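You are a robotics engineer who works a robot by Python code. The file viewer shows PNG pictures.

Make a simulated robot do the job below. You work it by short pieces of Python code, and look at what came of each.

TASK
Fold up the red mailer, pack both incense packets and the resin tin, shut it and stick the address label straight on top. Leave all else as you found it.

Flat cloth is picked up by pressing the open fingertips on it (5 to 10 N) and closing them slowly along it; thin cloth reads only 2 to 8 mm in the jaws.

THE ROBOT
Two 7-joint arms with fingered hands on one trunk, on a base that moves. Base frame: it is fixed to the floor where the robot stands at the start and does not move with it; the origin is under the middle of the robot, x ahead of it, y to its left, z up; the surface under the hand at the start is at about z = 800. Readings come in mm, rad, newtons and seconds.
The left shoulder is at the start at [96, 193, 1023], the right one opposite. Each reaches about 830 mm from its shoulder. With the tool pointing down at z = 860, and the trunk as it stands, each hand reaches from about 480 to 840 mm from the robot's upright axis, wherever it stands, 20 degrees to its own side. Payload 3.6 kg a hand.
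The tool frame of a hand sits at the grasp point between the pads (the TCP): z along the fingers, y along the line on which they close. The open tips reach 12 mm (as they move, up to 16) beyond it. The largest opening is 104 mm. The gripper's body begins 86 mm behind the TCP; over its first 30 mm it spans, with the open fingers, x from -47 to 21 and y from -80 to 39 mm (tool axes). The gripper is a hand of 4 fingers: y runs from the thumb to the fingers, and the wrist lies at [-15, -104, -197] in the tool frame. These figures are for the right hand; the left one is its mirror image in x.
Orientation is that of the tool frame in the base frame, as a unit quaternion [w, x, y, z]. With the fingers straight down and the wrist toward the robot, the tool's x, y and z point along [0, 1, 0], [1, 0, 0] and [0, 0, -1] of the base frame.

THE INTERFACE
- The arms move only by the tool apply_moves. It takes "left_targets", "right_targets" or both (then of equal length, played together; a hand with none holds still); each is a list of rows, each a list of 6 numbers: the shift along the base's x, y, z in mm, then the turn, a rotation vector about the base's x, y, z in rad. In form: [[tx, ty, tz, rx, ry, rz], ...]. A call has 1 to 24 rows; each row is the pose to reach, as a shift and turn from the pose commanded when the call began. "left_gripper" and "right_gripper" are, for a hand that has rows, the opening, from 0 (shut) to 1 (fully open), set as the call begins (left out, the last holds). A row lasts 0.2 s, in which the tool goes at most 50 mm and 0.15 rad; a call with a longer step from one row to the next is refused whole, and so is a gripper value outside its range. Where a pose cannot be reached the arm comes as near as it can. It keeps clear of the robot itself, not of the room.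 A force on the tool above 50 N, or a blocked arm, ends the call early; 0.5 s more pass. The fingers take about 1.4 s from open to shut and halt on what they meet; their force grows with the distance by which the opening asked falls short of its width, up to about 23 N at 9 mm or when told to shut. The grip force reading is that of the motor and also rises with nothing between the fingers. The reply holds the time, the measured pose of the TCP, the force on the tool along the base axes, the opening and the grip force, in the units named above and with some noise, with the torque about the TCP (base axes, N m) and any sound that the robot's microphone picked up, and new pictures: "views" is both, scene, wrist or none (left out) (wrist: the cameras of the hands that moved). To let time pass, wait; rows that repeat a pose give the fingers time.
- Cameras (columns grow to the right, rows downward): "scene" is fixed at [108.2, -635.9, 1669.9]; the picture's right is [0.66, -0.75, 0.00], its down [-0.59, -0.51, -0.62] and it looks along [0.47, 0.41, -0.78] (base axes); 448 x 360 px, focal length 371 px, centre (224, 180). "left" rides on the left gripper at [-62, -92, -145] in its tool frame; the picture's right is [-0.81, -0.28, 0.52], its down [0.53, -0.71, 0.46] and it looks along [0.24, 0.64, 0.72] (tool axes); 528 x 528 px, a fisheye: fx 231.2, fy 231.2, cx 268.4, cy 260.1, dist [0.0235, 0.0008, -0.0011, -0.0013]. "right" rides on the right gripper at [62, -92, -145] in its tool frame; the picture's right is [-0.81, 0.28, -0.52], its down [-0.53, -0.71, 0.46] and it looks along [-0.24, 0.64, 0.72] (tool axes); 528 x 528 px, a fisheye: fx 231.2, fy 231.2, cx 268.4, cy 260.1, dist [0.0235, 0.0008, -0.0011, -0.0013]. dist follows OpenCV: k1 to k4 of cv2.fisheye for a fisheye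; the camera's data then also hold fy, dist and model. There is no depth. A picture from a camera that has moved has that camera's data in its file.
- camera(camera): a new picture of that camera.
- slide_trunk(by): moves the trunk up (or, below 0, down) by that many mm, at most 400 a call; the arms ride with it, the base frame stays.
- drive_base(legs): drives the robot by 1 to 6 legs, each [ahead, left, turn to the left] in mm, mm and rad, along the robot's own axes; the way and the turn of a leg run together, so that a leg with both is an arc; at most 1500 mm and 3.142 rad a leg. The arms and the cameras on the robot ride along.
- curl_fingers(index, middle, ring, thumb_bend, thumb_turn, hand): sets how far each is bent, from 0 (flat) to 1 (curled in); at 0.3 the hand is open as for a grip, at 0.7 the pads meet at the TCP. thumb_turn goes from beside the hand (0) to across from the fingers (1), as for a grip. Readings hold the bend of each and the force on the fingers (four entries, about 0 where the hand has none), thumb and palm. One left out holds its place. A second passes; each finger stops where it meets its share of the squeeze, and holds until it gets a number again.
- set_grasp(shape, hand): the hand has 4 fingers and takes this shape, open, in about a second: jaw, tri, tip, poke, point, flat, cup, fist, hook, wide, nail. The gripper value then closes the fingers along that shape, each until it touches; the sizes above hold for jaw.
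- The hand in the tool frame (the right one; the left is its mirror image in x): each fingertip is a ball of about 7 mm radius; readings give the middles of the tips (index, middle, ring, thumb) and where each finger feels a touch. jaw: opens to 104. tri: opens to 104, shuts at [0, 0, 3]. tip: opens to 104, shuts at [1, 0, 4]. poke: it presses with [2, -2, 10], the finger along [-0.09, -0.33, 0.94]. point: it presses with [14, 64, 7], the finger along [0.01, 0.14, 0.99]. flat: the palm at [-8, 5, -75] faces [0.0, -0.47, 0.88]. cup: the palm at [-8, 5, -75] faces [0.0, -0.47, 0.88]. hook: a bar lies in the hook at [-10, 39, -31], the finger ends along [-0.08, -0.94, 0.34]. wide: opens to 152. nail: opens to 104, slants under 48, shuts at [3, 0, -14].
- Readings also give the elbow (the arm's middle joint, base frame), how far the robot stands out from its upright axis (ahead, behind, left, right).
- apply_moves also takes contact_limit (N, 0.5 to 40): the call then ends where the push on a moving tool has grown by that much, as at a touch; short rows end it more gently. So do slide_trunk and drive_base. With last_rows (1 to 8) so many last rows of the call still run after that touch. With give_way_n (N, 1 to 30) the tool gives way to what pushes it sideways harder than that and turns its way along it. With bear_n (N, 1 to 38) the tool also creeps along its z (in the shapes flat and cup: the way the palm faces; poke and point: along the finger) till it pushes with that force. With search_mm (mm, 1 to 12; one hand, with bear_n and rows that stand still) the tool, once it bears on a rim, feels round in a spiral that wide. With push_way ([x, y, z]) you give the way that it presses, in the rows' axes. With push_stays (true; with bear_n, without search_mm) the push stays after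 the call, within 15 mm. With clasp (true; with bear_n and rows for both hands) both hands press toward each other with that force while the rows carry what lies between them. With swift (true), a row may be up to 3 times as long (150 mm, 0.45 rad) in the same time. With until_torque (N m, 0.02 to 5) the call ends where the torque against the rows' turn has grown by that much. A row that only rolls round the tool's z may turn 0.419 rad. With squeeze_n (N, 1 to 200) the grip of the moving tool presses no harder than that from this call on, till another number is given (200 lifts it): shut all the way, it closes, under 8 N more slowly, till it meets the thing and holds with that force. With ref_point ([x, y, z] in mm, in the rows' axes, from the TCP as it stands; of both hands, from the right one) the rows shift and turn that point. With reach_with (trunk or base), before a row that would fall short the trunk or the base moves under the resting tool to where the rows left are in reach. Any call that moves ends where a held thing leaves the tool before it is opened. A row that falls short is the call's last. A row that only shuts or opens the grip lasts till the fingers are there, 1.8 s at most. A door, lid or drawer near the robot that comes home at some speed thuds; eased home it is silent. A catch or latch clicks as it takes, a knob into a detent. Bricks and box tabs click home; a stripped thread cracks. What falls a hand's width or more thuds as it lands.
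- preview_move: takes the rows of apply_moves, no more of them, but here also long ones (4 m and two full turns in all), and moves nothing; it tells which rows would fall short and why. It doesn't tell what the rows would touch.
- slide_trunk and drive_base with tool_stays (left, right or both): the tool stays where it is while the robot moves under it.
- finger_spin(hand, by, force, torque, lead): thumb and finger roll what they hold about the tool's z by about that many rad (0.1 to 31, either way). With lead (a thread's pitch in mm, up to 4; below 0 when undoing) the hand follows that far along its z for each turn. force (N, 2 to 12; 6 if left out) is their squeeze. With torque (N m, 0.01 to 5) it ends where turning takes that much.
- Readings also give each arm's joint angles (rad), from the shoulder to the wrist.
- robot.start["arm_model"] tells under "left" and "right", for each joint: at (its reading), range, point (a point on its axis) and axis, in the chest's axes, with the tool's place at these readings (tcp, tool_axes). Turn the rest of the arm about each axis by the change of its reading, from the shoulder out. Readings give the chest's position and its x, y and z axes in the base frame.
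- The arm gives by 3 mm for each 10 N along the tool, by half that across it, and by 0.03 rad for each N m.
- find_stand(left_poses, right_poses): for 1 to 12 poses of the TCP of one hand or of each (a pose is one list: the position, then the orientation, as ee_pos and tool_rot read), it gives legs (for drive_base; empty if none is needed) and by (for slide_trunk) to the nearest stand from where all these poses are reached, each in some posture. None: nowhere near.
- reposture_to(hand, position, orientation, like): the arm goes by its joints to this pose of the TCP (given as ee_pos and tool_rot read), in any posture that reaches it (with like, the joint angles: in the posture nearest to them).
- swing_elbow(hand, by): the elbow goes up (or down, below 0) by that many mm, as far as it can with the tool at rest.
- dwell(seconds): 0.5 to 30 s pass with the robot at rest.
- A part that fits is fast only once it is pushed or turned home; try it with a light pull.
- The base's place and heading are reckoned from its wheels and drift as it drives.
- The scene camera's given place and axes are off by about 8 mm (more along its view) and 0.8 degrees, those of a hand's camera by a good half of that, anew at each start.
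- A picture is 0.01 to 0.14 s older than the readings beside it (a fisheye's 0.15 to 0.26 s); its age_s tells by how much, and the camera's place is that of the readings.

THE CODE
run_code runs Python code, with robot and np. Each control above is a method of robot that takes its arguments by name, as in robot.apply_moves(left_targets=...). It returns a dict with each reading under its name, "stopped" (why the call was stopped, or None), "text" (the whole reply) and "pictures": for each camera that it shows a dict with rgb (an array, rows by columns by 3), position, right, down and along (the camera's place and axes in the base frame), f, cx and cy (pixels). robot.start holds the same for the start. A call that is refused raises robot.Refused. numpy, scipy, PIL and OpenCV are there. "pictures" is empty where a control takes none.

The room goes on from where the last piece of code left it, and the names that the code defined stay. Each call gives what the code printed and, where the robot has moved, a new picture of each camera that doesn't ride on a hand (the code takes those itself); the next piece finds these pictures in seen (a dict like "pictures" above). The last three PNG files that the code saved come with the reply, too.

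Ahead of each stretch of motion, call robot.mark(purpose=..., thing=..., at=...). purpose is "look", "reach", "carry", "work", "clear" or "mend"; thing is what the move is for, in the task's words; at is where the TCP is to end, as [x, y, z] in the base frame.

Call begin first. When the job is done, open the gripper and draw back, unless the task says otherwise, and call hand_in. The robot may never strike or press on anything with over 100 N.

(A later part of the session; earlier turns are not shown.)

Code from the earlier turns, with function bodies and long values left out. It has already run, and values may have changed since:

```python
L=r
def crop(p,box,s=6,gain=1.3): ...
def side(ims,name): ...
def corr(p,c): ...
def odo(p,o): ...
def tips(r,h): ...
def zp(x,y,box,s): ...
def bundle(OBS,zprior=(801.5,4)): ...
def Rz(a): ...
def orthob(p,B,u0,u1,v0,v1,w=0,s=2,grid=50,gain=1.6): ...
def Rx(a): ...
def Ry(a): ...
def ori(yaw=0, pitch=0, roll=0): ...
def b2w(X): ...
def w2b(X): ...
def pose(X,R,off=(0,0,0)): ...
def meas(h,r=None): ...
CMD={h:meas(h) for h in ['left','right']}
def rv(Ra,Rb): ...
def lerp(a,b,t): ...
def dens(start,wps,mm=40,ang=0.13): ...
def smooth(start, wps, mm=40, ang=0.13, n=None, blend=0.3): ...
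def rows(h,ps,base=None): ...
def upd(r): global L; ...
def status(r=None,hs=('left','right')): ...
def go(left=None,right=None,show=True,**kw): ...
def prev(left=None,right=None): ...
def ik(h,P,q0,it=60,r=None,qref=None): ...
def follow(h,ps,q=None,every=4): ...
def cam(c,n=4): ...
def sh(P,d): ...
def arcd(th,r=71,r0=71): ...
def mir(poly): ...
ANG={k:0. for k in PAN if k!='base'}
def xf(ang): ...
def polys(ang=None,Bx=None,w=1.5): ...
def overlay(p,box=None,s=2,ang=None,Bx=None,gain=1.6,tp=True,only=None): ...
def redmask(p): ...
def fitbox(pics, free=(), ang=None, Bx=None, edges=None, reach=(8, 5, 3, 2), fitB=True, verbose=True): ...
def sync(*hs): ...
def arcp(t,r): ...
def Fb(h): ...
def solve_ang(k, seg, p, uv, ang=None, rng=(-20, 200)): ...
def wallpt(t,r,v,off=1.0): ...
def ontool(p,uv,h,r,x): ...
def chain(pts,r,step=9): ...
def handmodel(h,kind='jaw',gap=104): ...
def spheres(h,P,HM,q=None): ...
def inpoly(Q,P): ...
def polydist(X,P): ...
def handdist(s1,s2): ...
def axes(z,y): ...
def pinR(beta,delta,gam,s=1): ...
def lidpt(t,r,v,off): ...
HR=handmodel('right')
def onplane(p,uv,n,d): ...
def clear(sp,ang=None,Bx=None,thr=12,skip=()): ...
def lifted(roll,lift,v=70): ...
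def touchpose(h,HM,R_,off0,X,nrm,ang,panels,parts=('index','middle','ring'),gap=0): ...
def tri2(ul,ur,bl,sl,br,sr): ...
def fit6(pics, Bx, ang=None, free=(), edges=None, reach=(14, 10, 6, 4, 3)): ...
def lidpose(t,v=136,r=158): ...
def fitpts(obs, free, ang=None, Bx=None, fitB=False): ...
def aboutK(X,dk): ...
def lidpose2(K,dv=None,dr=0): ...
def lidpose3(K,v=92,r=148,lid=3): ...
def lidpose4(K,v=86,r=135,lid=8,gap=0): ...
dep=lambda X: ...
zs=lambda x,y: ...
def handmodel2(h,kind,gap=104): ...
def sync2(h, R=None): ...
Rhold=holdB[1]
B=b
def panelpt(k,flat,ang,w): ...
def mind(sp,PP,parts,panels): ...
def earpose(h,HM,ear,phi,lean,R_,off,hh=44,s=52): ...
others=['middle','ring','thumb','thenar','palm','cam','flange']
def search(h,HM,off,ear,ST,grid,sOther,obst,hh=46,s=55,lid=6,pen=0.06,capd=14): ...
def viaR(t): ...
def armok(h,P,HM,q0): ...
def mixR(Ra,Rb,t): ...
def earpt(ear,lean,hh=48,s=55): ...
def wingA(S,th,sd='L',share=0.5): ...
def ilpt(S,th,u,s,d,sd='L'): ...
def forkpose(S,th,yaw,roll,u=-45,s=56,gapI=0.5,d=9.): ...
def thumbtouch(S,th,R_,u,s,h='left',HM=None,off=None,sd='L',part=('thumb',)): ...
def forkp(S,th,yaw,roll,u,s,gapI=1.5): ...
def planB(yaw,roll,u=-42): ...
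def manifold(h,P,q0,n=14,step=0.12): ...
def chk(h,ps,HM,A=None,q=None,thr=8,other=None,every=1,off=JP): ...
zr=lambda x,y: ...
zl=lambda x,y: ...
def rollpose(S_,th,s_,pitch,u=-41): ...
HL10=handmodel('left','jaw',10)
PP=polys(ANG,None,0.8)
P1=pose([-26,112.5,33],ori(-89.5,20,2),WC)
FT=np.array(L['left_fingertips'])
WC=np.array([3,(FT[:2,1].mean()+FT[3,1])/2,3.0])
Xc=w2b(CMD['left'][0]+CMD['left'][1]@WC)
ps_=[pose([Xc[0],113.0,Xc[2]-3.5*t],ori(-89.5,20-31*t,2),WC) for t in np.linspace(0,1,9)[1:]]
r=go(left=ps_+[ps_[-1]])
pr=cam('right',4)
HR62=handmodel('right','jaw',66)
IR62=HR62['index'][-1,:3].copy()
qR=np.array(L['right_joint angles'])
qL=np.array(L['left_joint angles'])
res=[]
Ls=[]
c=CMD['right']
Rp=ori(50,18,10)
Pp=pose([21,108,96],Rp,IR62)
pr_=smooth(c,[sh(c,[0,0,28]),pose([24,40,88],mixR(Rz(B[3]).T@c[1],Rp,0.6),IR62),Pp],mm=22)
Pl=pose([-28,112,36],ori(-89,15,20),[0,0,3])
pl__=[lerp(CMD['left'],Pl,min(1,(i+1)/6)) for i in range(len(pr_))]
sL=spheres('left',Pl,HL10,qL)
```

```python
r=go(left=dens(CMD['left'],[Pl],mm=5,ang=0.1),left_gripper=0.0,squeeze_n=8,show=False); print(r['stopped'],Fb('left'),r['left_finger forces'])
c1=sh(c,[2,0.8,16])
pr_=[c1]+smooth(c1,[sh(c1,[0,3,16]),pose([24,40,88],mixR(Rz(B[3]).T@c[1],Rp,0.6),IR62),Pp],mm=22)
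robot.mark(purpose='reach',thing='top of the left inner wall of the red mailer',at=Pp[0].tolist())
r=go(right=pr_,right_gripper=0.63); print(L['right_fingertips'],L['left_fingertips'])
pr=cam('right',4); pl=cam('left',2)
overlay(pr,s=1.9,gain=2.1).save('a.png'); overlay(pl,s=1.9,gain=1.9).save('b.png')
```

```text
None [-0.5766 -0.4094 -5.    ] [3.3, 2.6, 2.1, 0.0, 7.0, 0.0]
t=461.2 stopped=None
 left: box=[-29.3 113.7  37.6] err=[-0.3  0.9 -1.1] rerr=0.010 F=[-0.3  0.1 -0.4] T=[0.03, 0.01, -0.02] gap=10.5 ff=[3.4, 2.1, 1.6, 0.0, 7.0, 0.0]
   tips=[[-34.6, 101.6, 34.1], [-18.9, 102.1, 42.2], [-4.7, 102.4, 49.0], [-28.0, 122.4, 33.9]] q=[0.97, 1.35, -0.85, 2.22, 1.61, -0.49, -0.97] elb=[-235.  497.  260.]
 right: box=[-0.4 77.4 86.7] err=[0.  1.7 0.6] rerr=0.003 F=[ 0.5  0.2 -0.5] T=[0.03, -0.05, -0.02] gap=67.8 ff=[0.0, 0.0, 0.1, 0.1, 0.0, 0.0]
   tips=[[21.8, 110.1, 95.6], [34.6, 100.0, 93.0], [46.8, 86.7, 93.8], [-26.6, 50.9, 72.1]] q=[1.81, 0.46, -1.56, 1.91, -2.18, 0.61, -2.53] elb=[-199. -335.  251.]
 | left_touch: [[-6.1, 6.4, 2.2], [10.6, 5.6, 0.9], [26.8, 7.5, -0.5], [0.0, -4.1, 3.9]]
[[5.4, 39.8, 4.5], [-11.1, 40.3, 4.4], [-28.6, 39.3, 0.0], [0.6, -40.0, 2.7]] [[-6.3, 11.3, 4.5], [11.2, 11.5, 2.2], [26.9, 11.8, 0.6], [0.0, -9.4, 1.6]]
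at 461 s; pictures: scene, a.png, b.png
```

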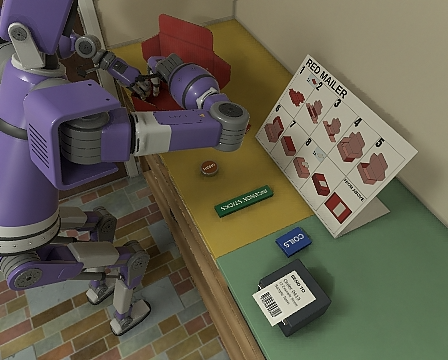

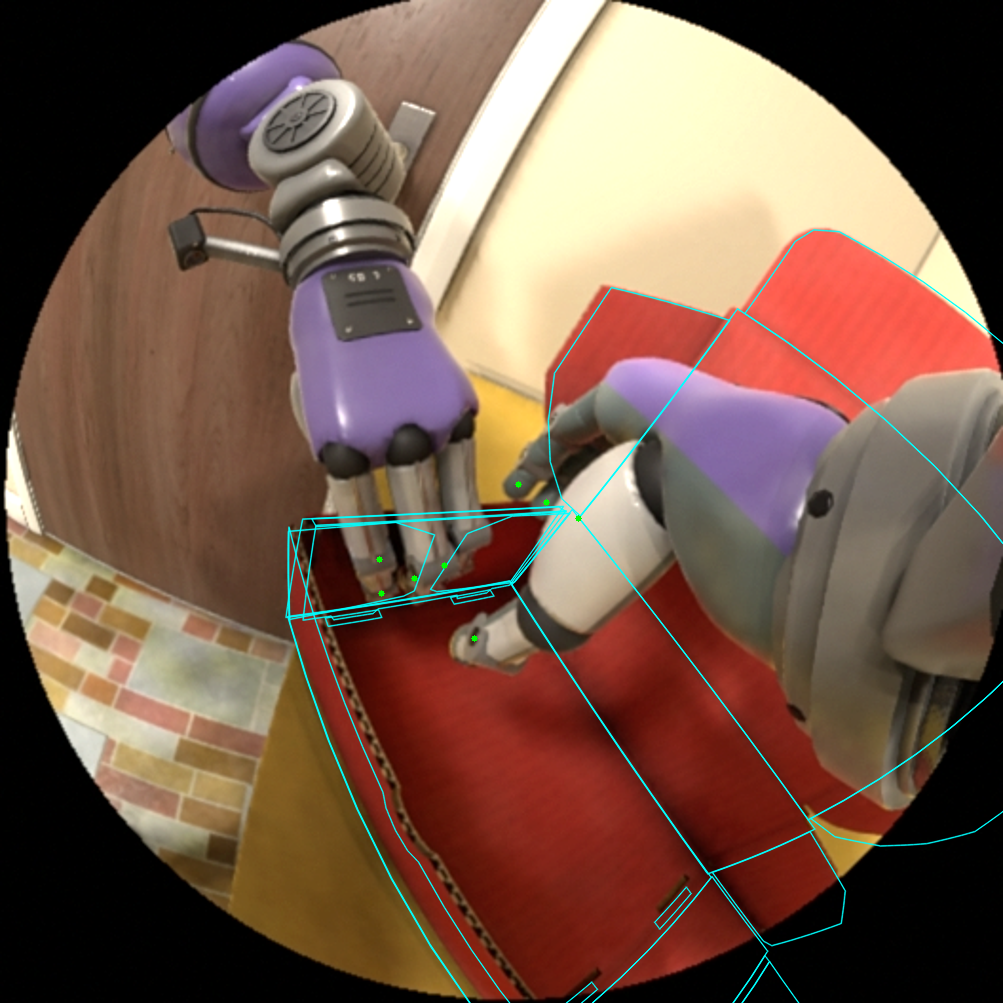

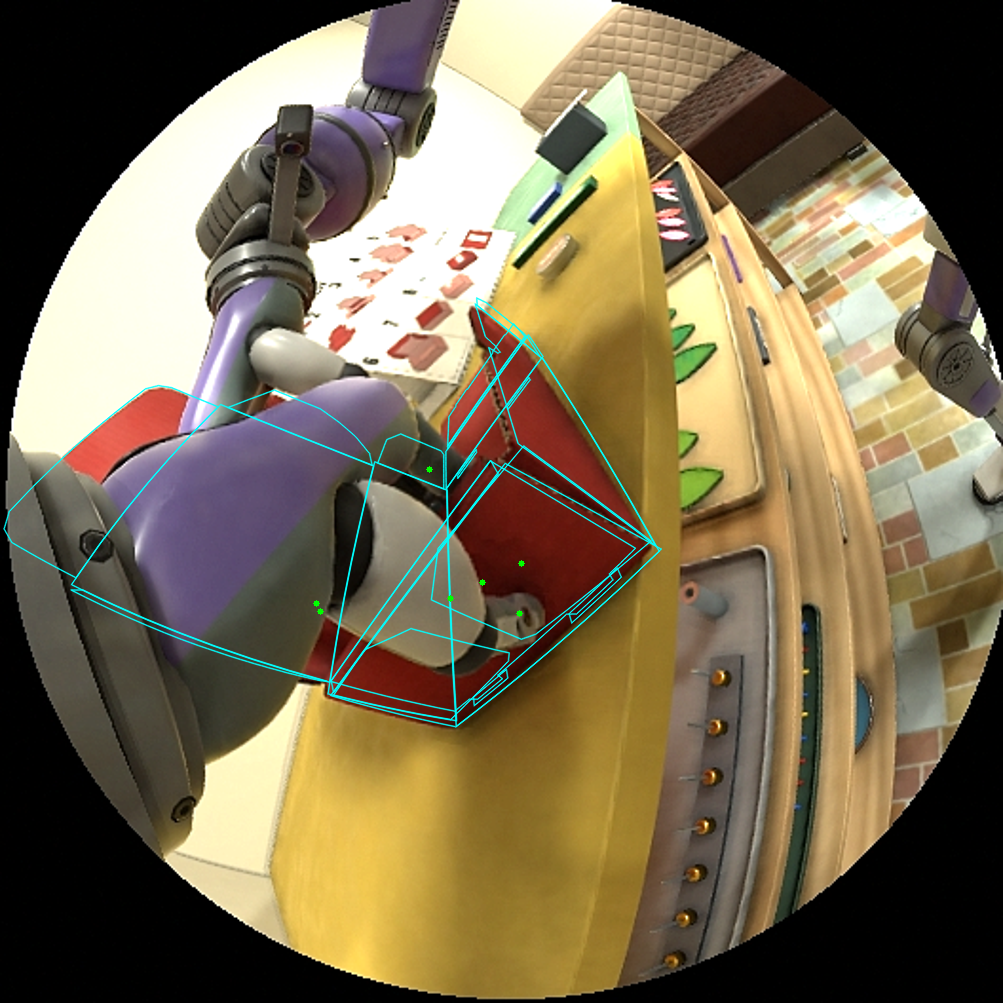

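```python
side([crop(pr,(140,250,310,345),11,3.0)],'a.png')
side([overlay(pr,(140,250,310,345),11,gain=3.0)],'b.png')
side([overlay(pl,(160,220,360,400),7,gain=2.0)],'c.png')
```

```text
at 461 s; pictures: a.png, b.png, c.png
```

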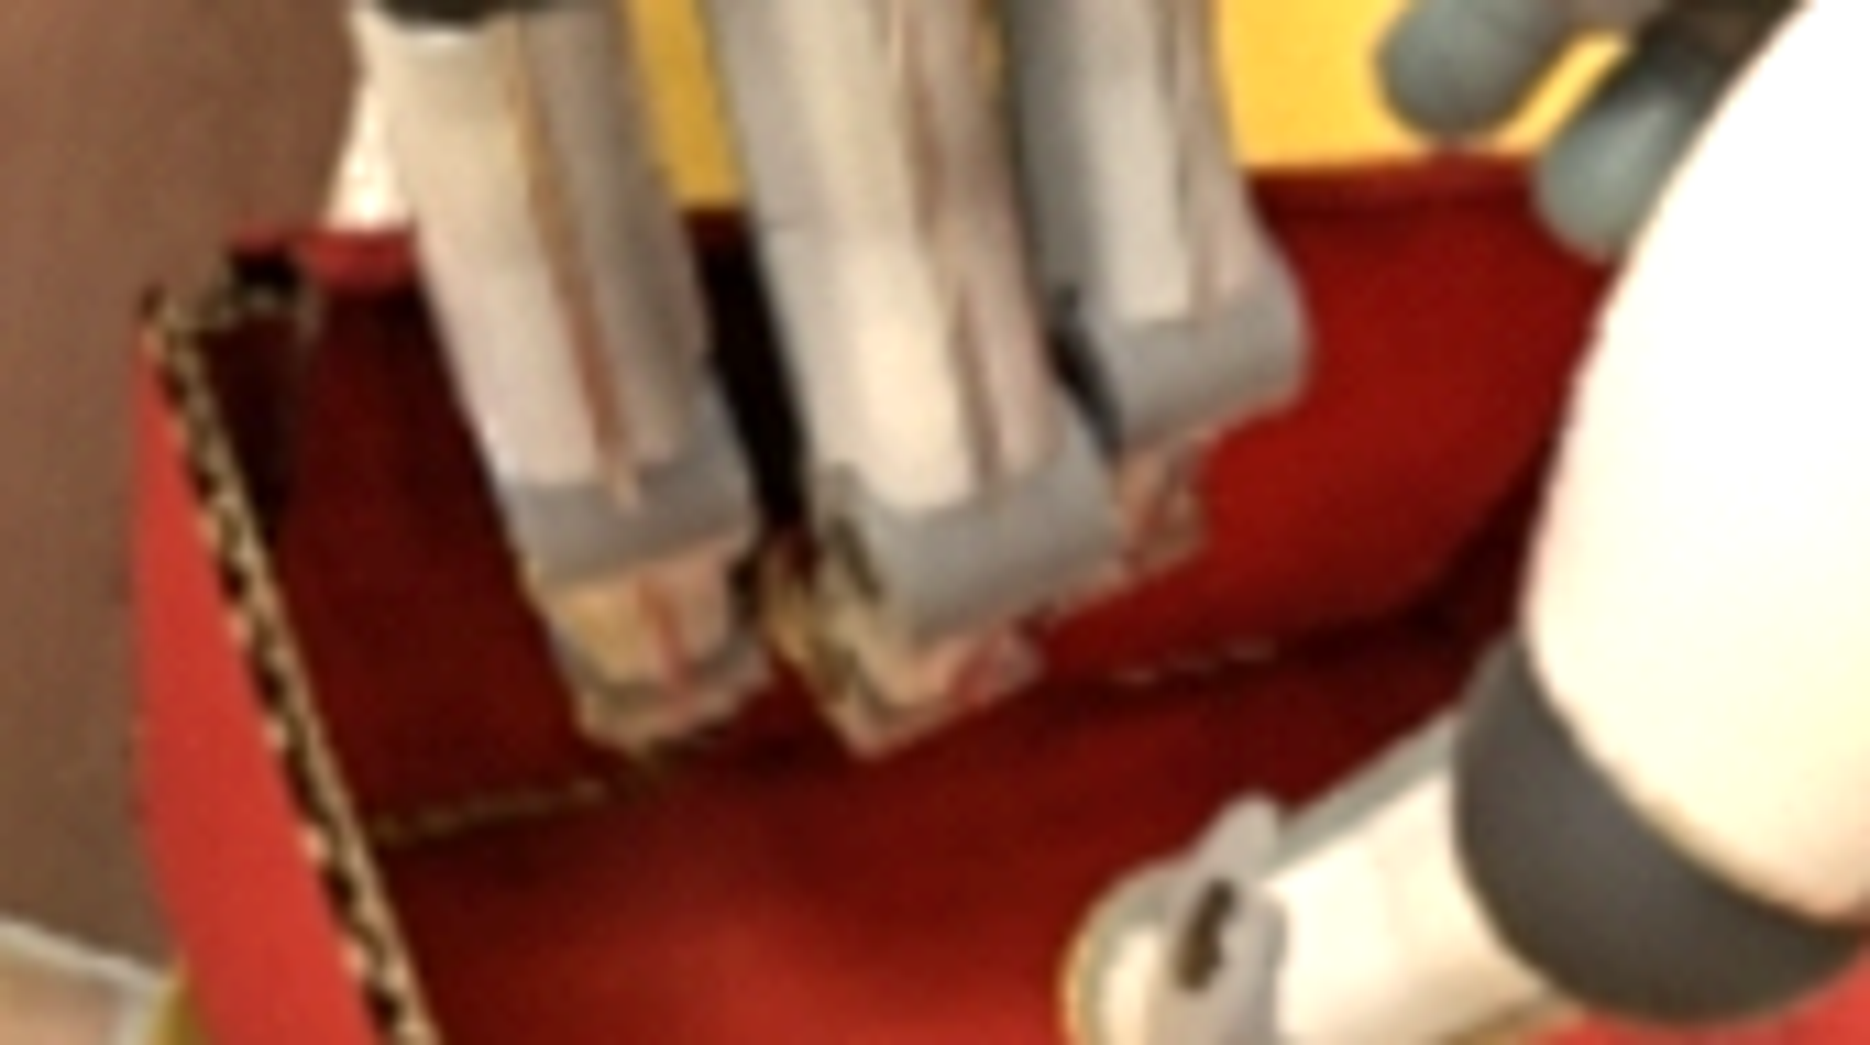

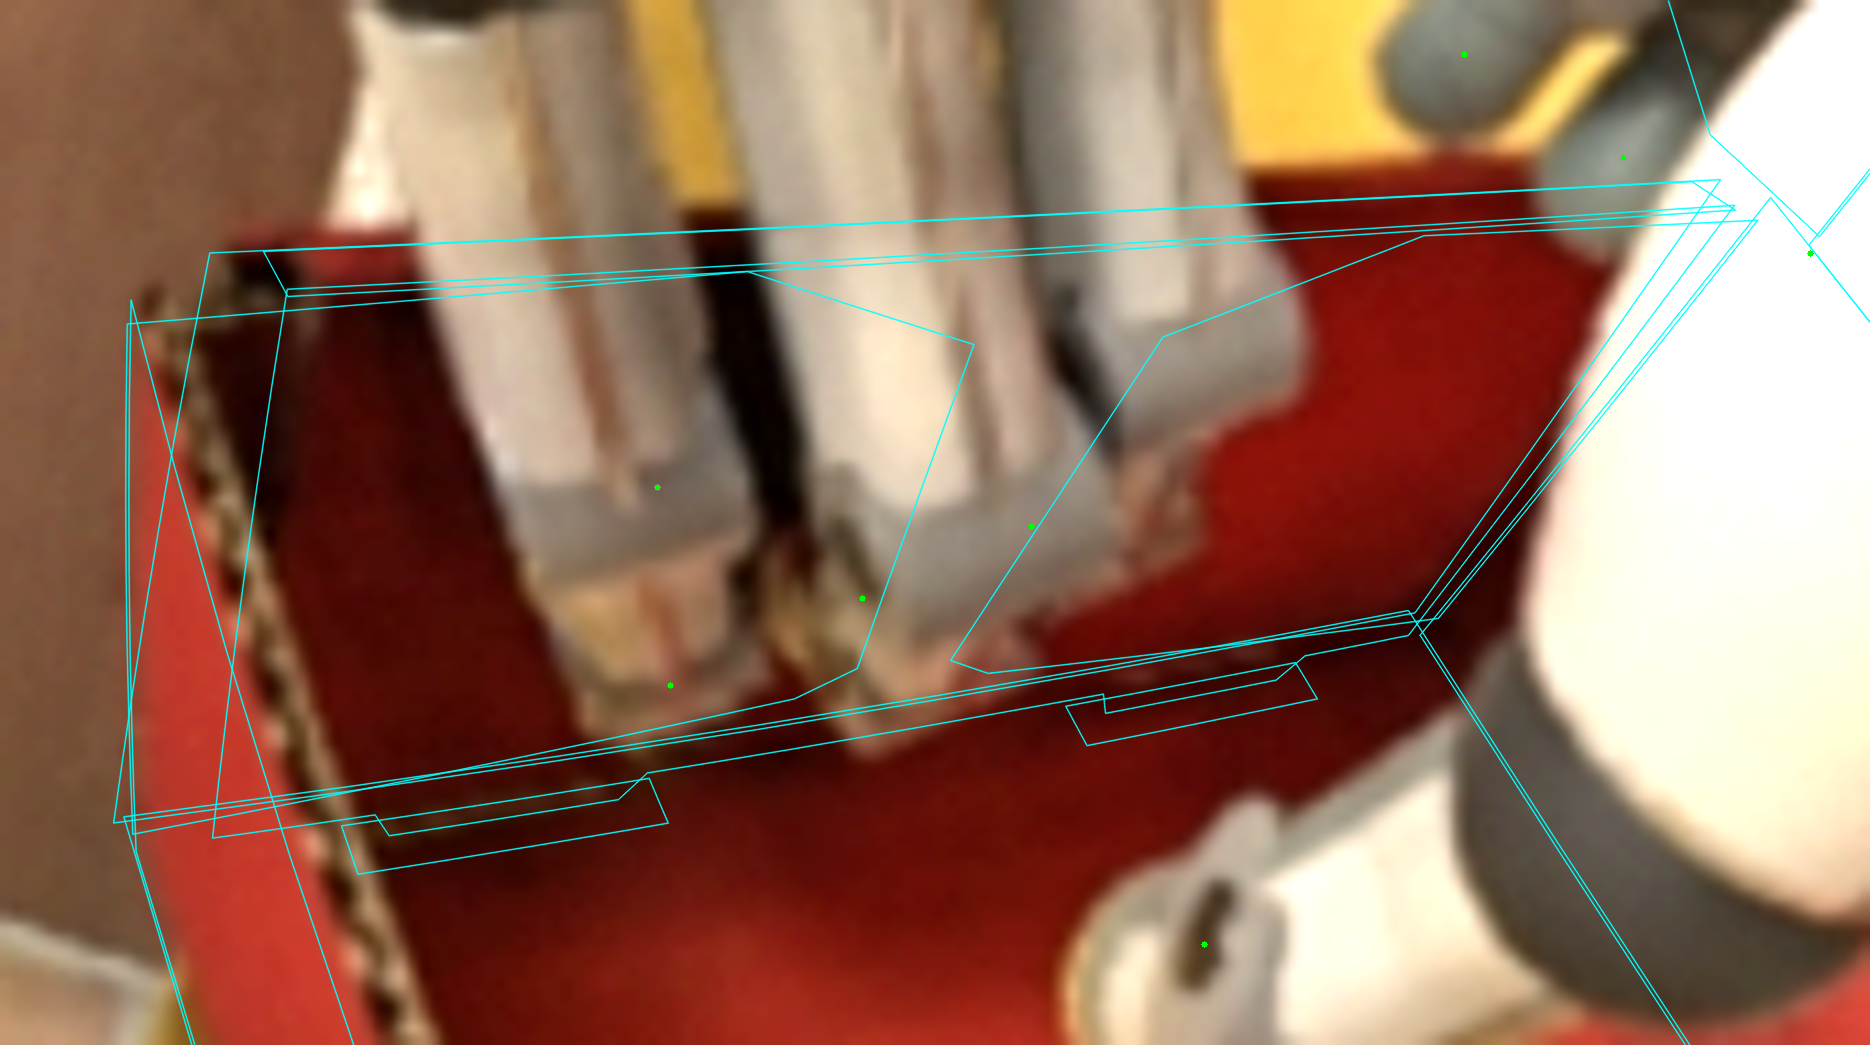

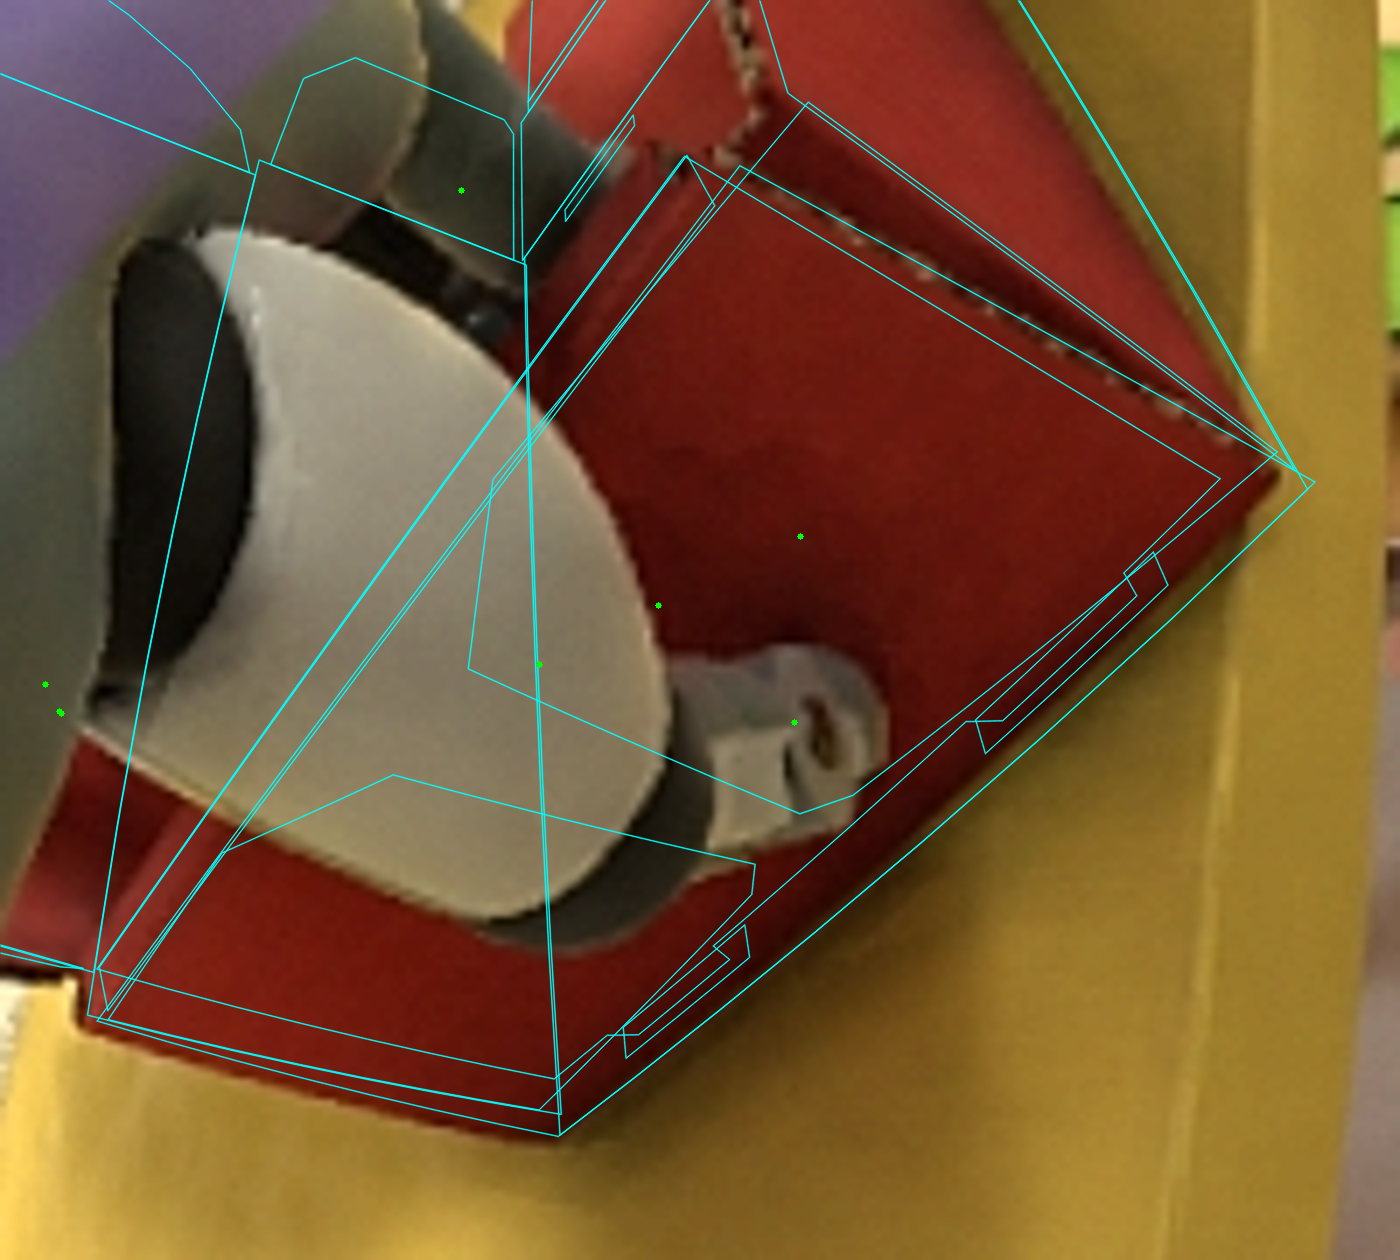

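```python
cl=CMD['left']; cr=CMD['right']
robot.mark(purpose='work',thing='top of the left inner wall of the red mailer',at=sh(cr,[0,0,-16])[0].tolist())
r=go(left=[sh(cl,[0,0,-2]),sh(cl,[0,0,-4])],right=[sh(cr,[0,0,-5]),sh(cr,[0,0,-10])],show=False); print(Fb('left'),Fb('right'))
r=go(right=[sh(CMD['right'],[0,0,-2*i]) for i in range(1,7)],contact_limit=4,show=False); print(r['stopped'],Fb('left'),Fb('right'),w2b(tips(L,'right'))[0],r.get('right_touch'))
if r['stopped']:
    r=go(right=[CMD['right']]*10,bear_n=22,push_way=(Rz(B[3])@np.array([0,0.1,-1.])).tolist())
```

```text
[-0.4261  0.478   2.8   ] [-0.3108  0.5598 -0.3   ]
stopped in row 5 (right hand): the force on the tool changed by as much as was asked; the commanded pose now lies on the row's line, as far along as the tool got [ 0.9525 -0.3644  2.3   ] [ 0.0986 -0.0167  1.4   ] [ 23.2403 109.4969  81.4118] [[2.8, 42.6, 10.9], None, None, None]
t=466.0 stopped=None
 left: box=[-31.  113.9  34.9] err=[-2.   1.1  0.2] rerr=0.010 F=[2.2 0.9 0.5] T=[0.04, 0.02, 0.04] gap=7.1 ff=[3.3, 1.8, 1.2, 0.0, 7.4, 0.1]
   tips=[[-36.3, 101.8, 31.4], [-21.0, 103.1, 39.6], [-6.3, 103.5, 46.9], [-28.0, 122.7, 30.0]] q=[0.96, 1.35, -0.85, 2.21, 1.61, -0.48, -0.98] elb=[-234.  495.  260.]
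 right: box=[-0.2 79.4 68.5] err=[0. 0. 0.] rerr=0.000 F=[-2.6 -0.5 23.6] T=[0.93, -0.49, 0.09] gap=68.1 ff=[22.2, 0.1, 0.1, 0.0, 0.0, 0.1]
   tips=[[21.5, 112.3, 80.9], [34.3, 101.8, 77.0], [46.6, 88.6, 77.7], [-25.7, 53.3, 51.9]] q=[1.74, 0.47, -1.56, 1.89, -2.26, 0.54, -2.55] elb=[-205. -333.  234.]
 | left_mean force: [1.48, 1.59, 0.96]
 | left_touch: [[-5.3, 5.5, 3.3], [9.5, 5.9, 0.8], [27.1, 5.1, -2.0], [0.7, -5.3, 4.1]]
 | right_mean force: [-2.4, -1.79, 17.6]
 | right_touch: [[2.2, 42.7, 9.6], -, -, -]
at 466 s; pictures: scene
```

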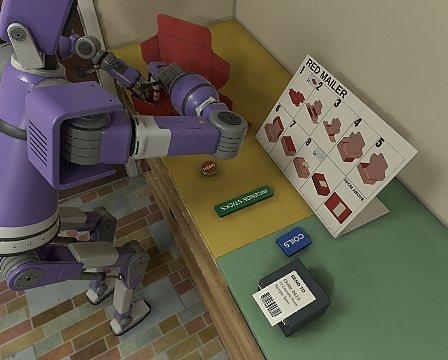

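```python
pr=cam('right',6); pl=cam('left',4)
side([crop(pr,(140,230,310,335),11,3.2)],'a.png')
side([overlay(pr,(140,230,310,335),11,gain=3.2)],'b.png')
side([overlay(pl,(160,220,360,400),7,gain=2.0)],'c.png')
```

```text
at 466 s; pictures: a.png, b.png, c.png
```

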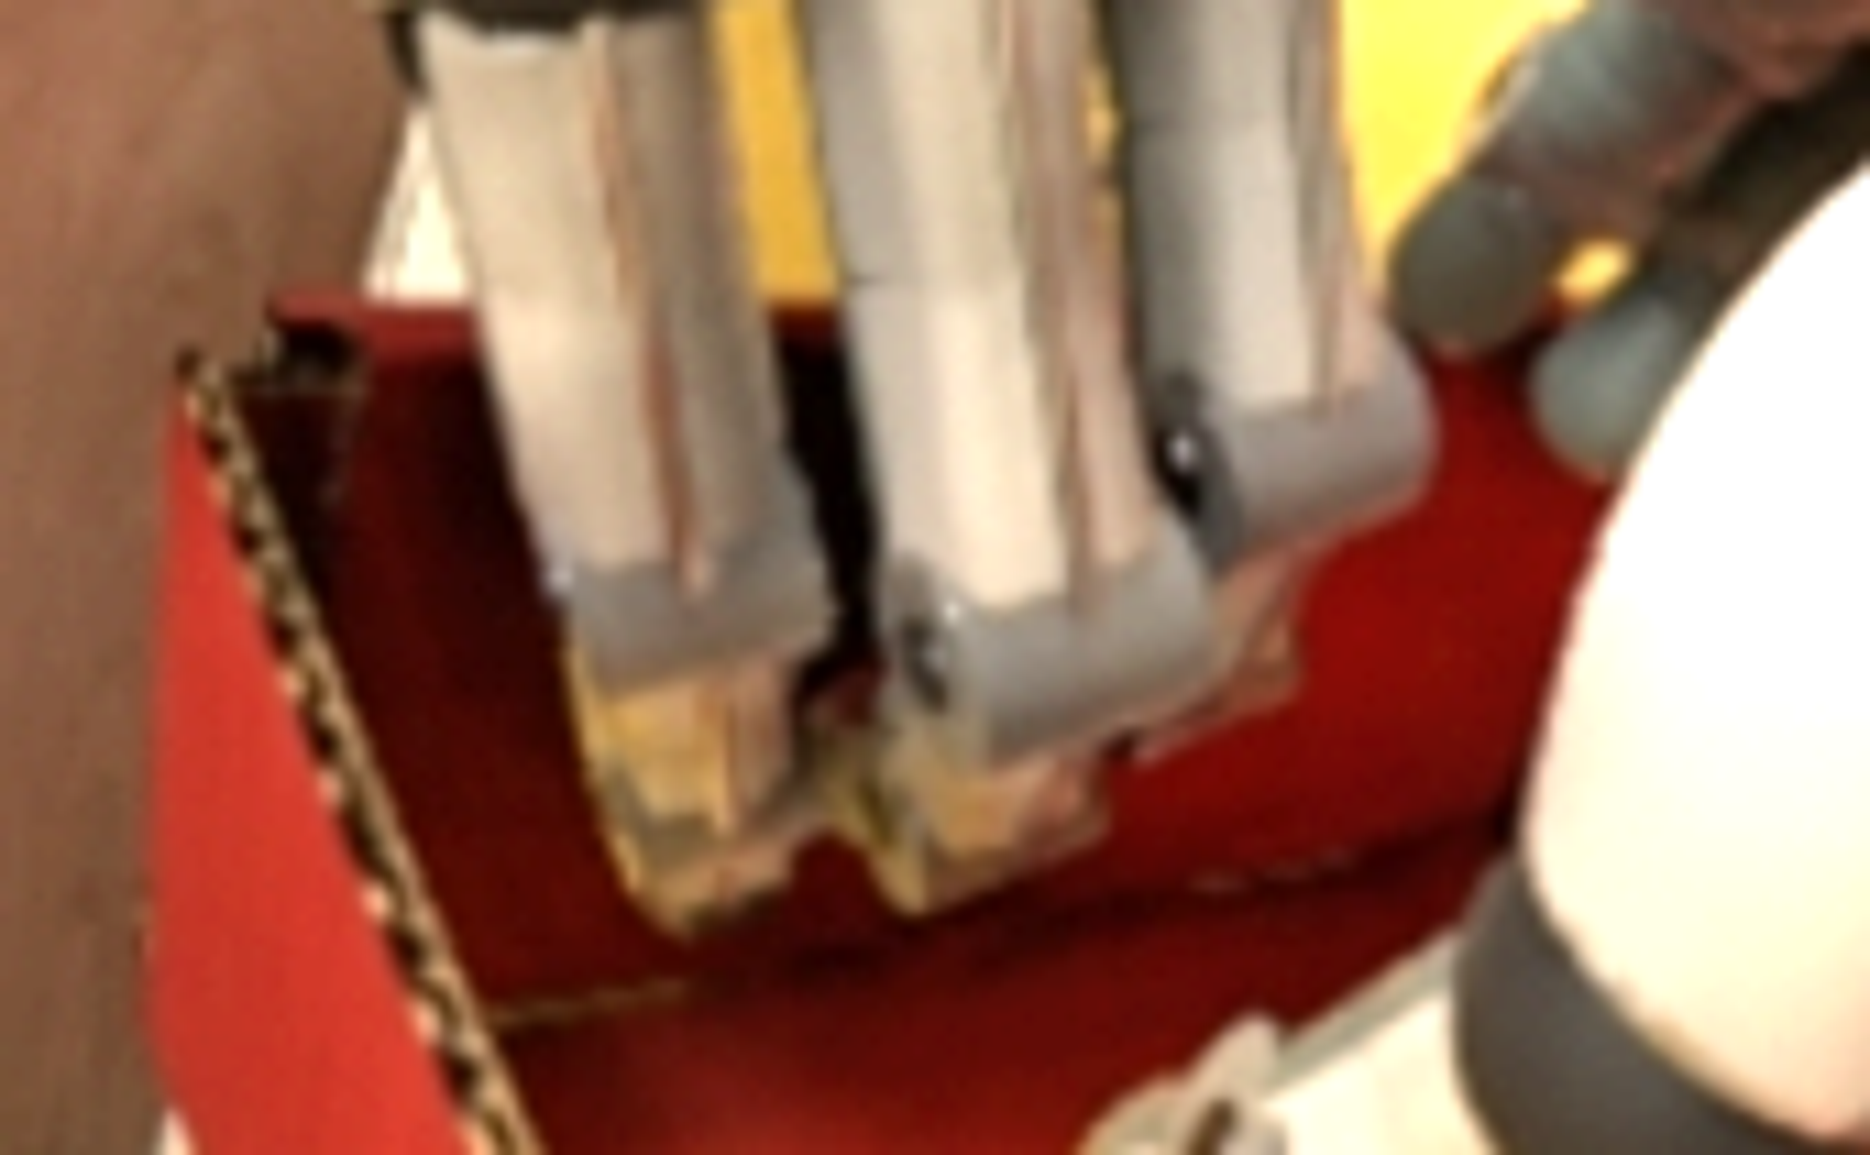

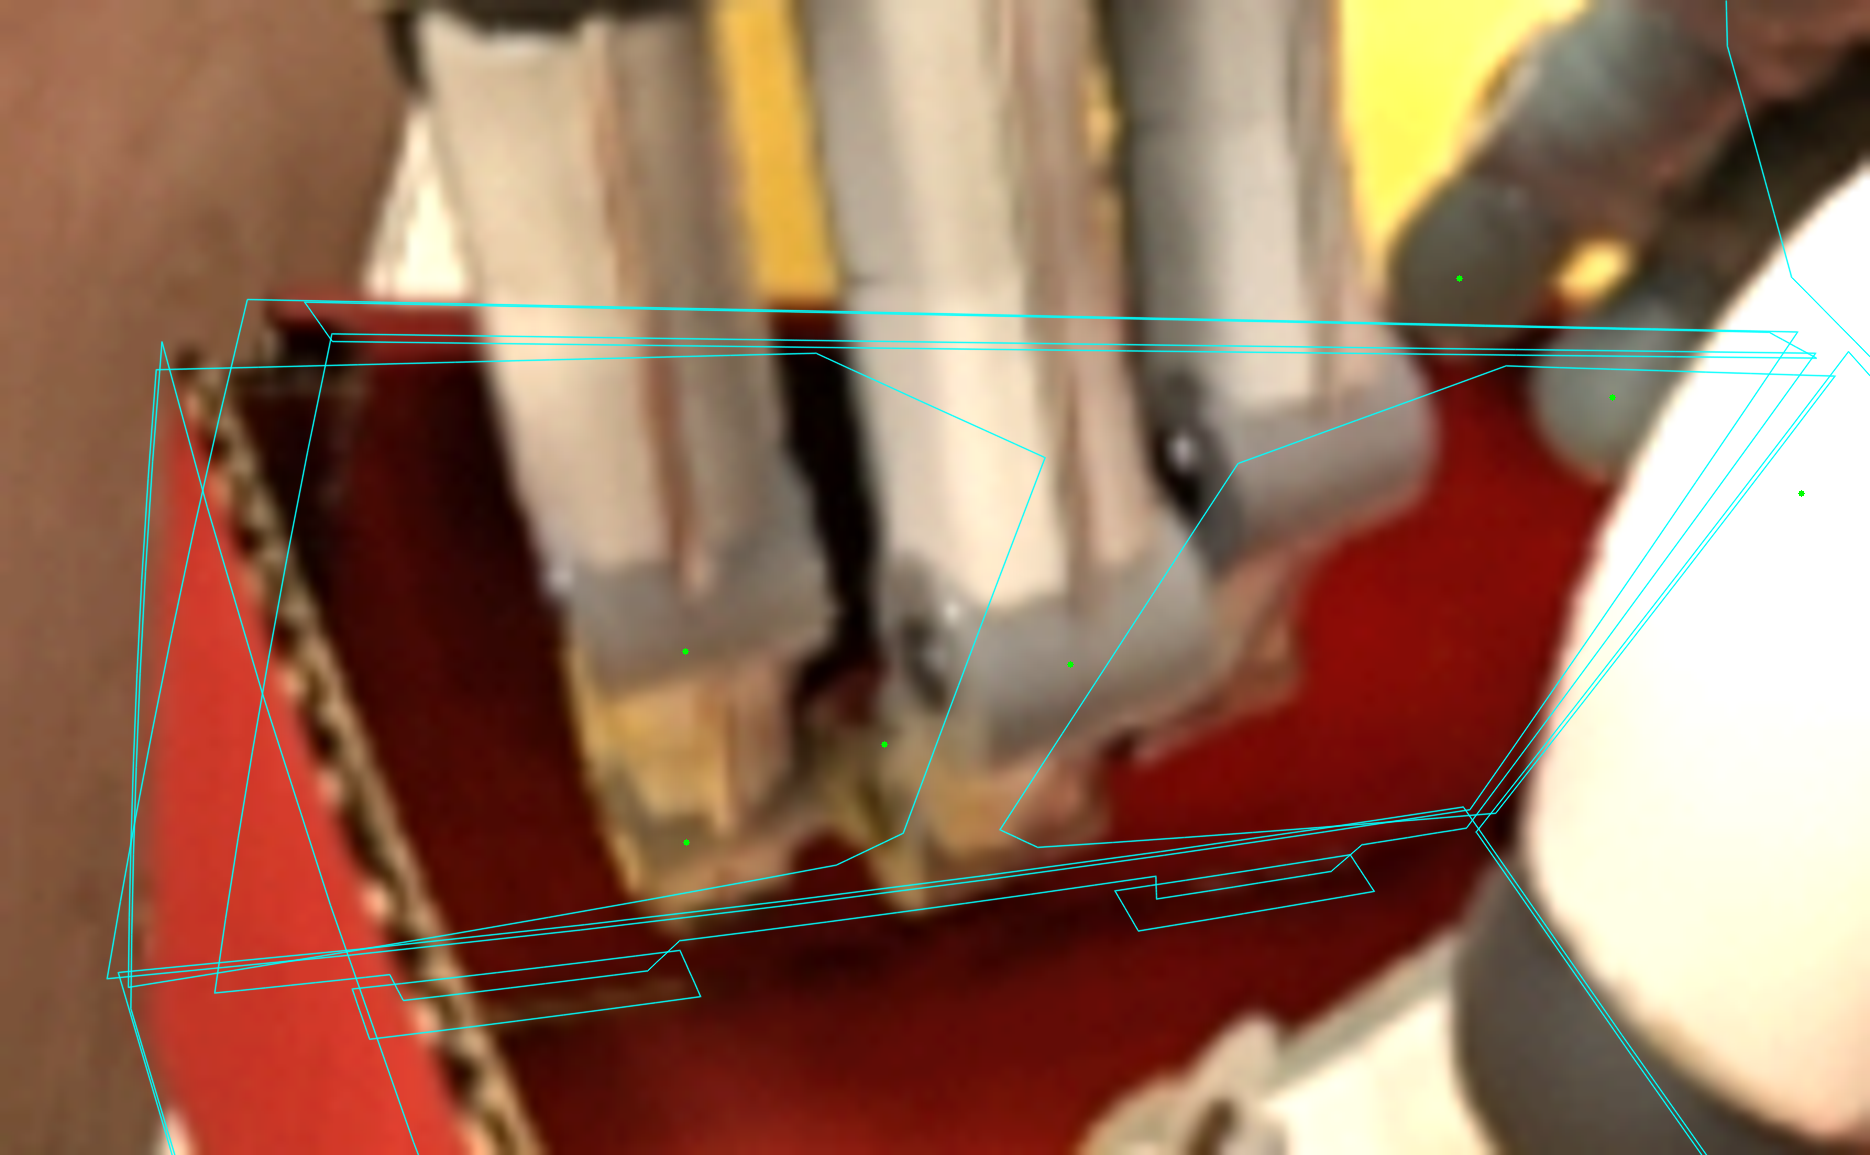

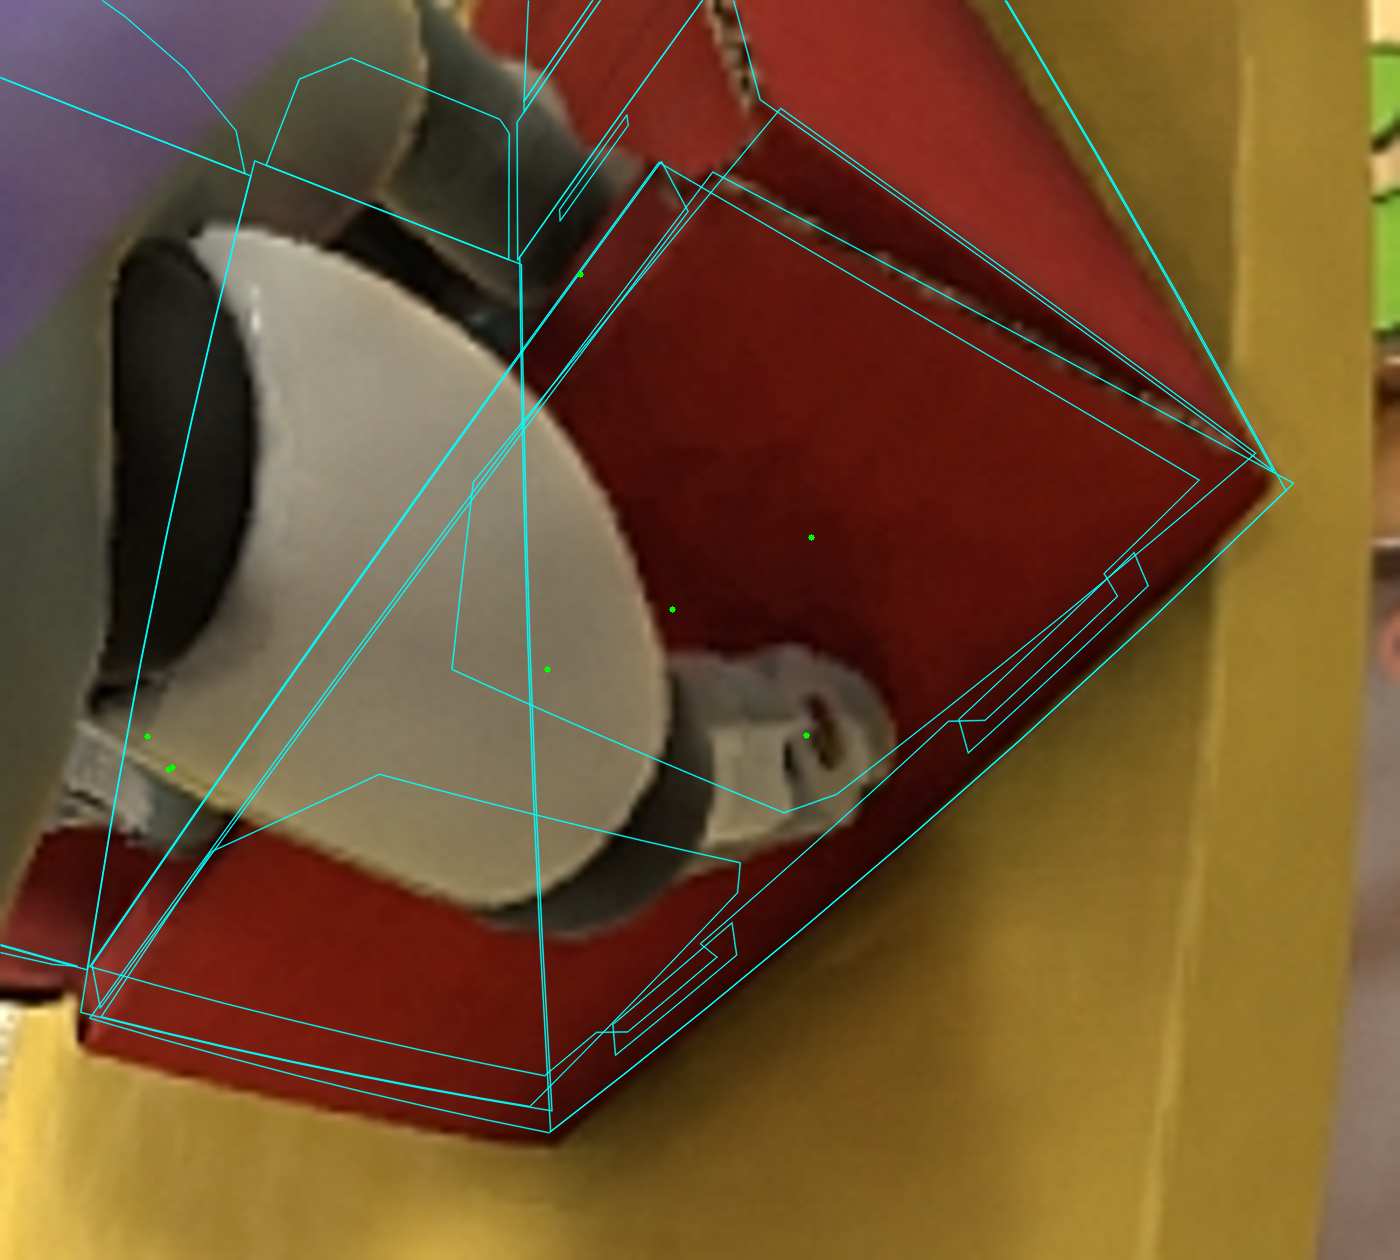

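```python
r=go(left=[CMD['left']]*5,left_gripper=0.0,squeeze_n=200); print(L['left_fingertips'])
pr=cam('right',6)
side([crop(pr,(140,230,310,335),11,3.2)],'a.png')
```

```text
t=467.1 stopped=None
 left: box=[-31.  113.9  34.6] err=[-2.   1.1 -0.1] rerr=0.013 F=[ 0.9 -0.1  0.5] T=[0.12, 0.02, -0.04] gap=6.8 ff=[10.7, 6.3, 2.9, 0.0, 20.9, 0.0]
   tips=[[-36.8, 103.5, 31.7], [-19.6, 103.2, 39.5], [-6.4, 103.4, 46.7], [-28.5, 120.3, 30.1]] q=[0.97, 1.35, -0.86, 2.21, 1.6, -0.49, -0.98] elb=[-236.  495.  260.]
 right: box=[ 1.2 79.4 68.6] err=[1.4 0.1 0.1] rerr=0.005 F=[-0.2 -0.5 23. ] T=[0.86, -0.5, 0.01] gap=66.4 ff=[22.3, 0.1, 0.0, 0.0, 0.1, 0.0]
   tips=[[23.0, 112.0, 79.9], [35.8, 101.8, 77.0], [48.1, 88.5, 77.8], [-24.4, 53.4, 52.0]] q=[1.74, 0.47, -1.56, 1.89, -2.26, 0.54, -2.54] elb=[-203. -331.  231.]
 | left_mean force: [1.8, 1.26, 0.3]
 | left_touch: [[-6.1, 5.9, 3.1], [11.2, 5.7, 1.4], [27.5, 7.0, -2.5], [0.7, -3.8, 3.5]]
 | right_mean force: [-1.05, -0.51, 23.2]
 | right_touch: [[1.6, 41.3, 9.5], -, -, -]
[[-6.5, 9.8, 3.4], [12.3, 10.6, 2.0], [27.2, 11.0, -0.2], [0.8, -7.5, 3.3]]
at 467 s; pictures: scene, a.png
```

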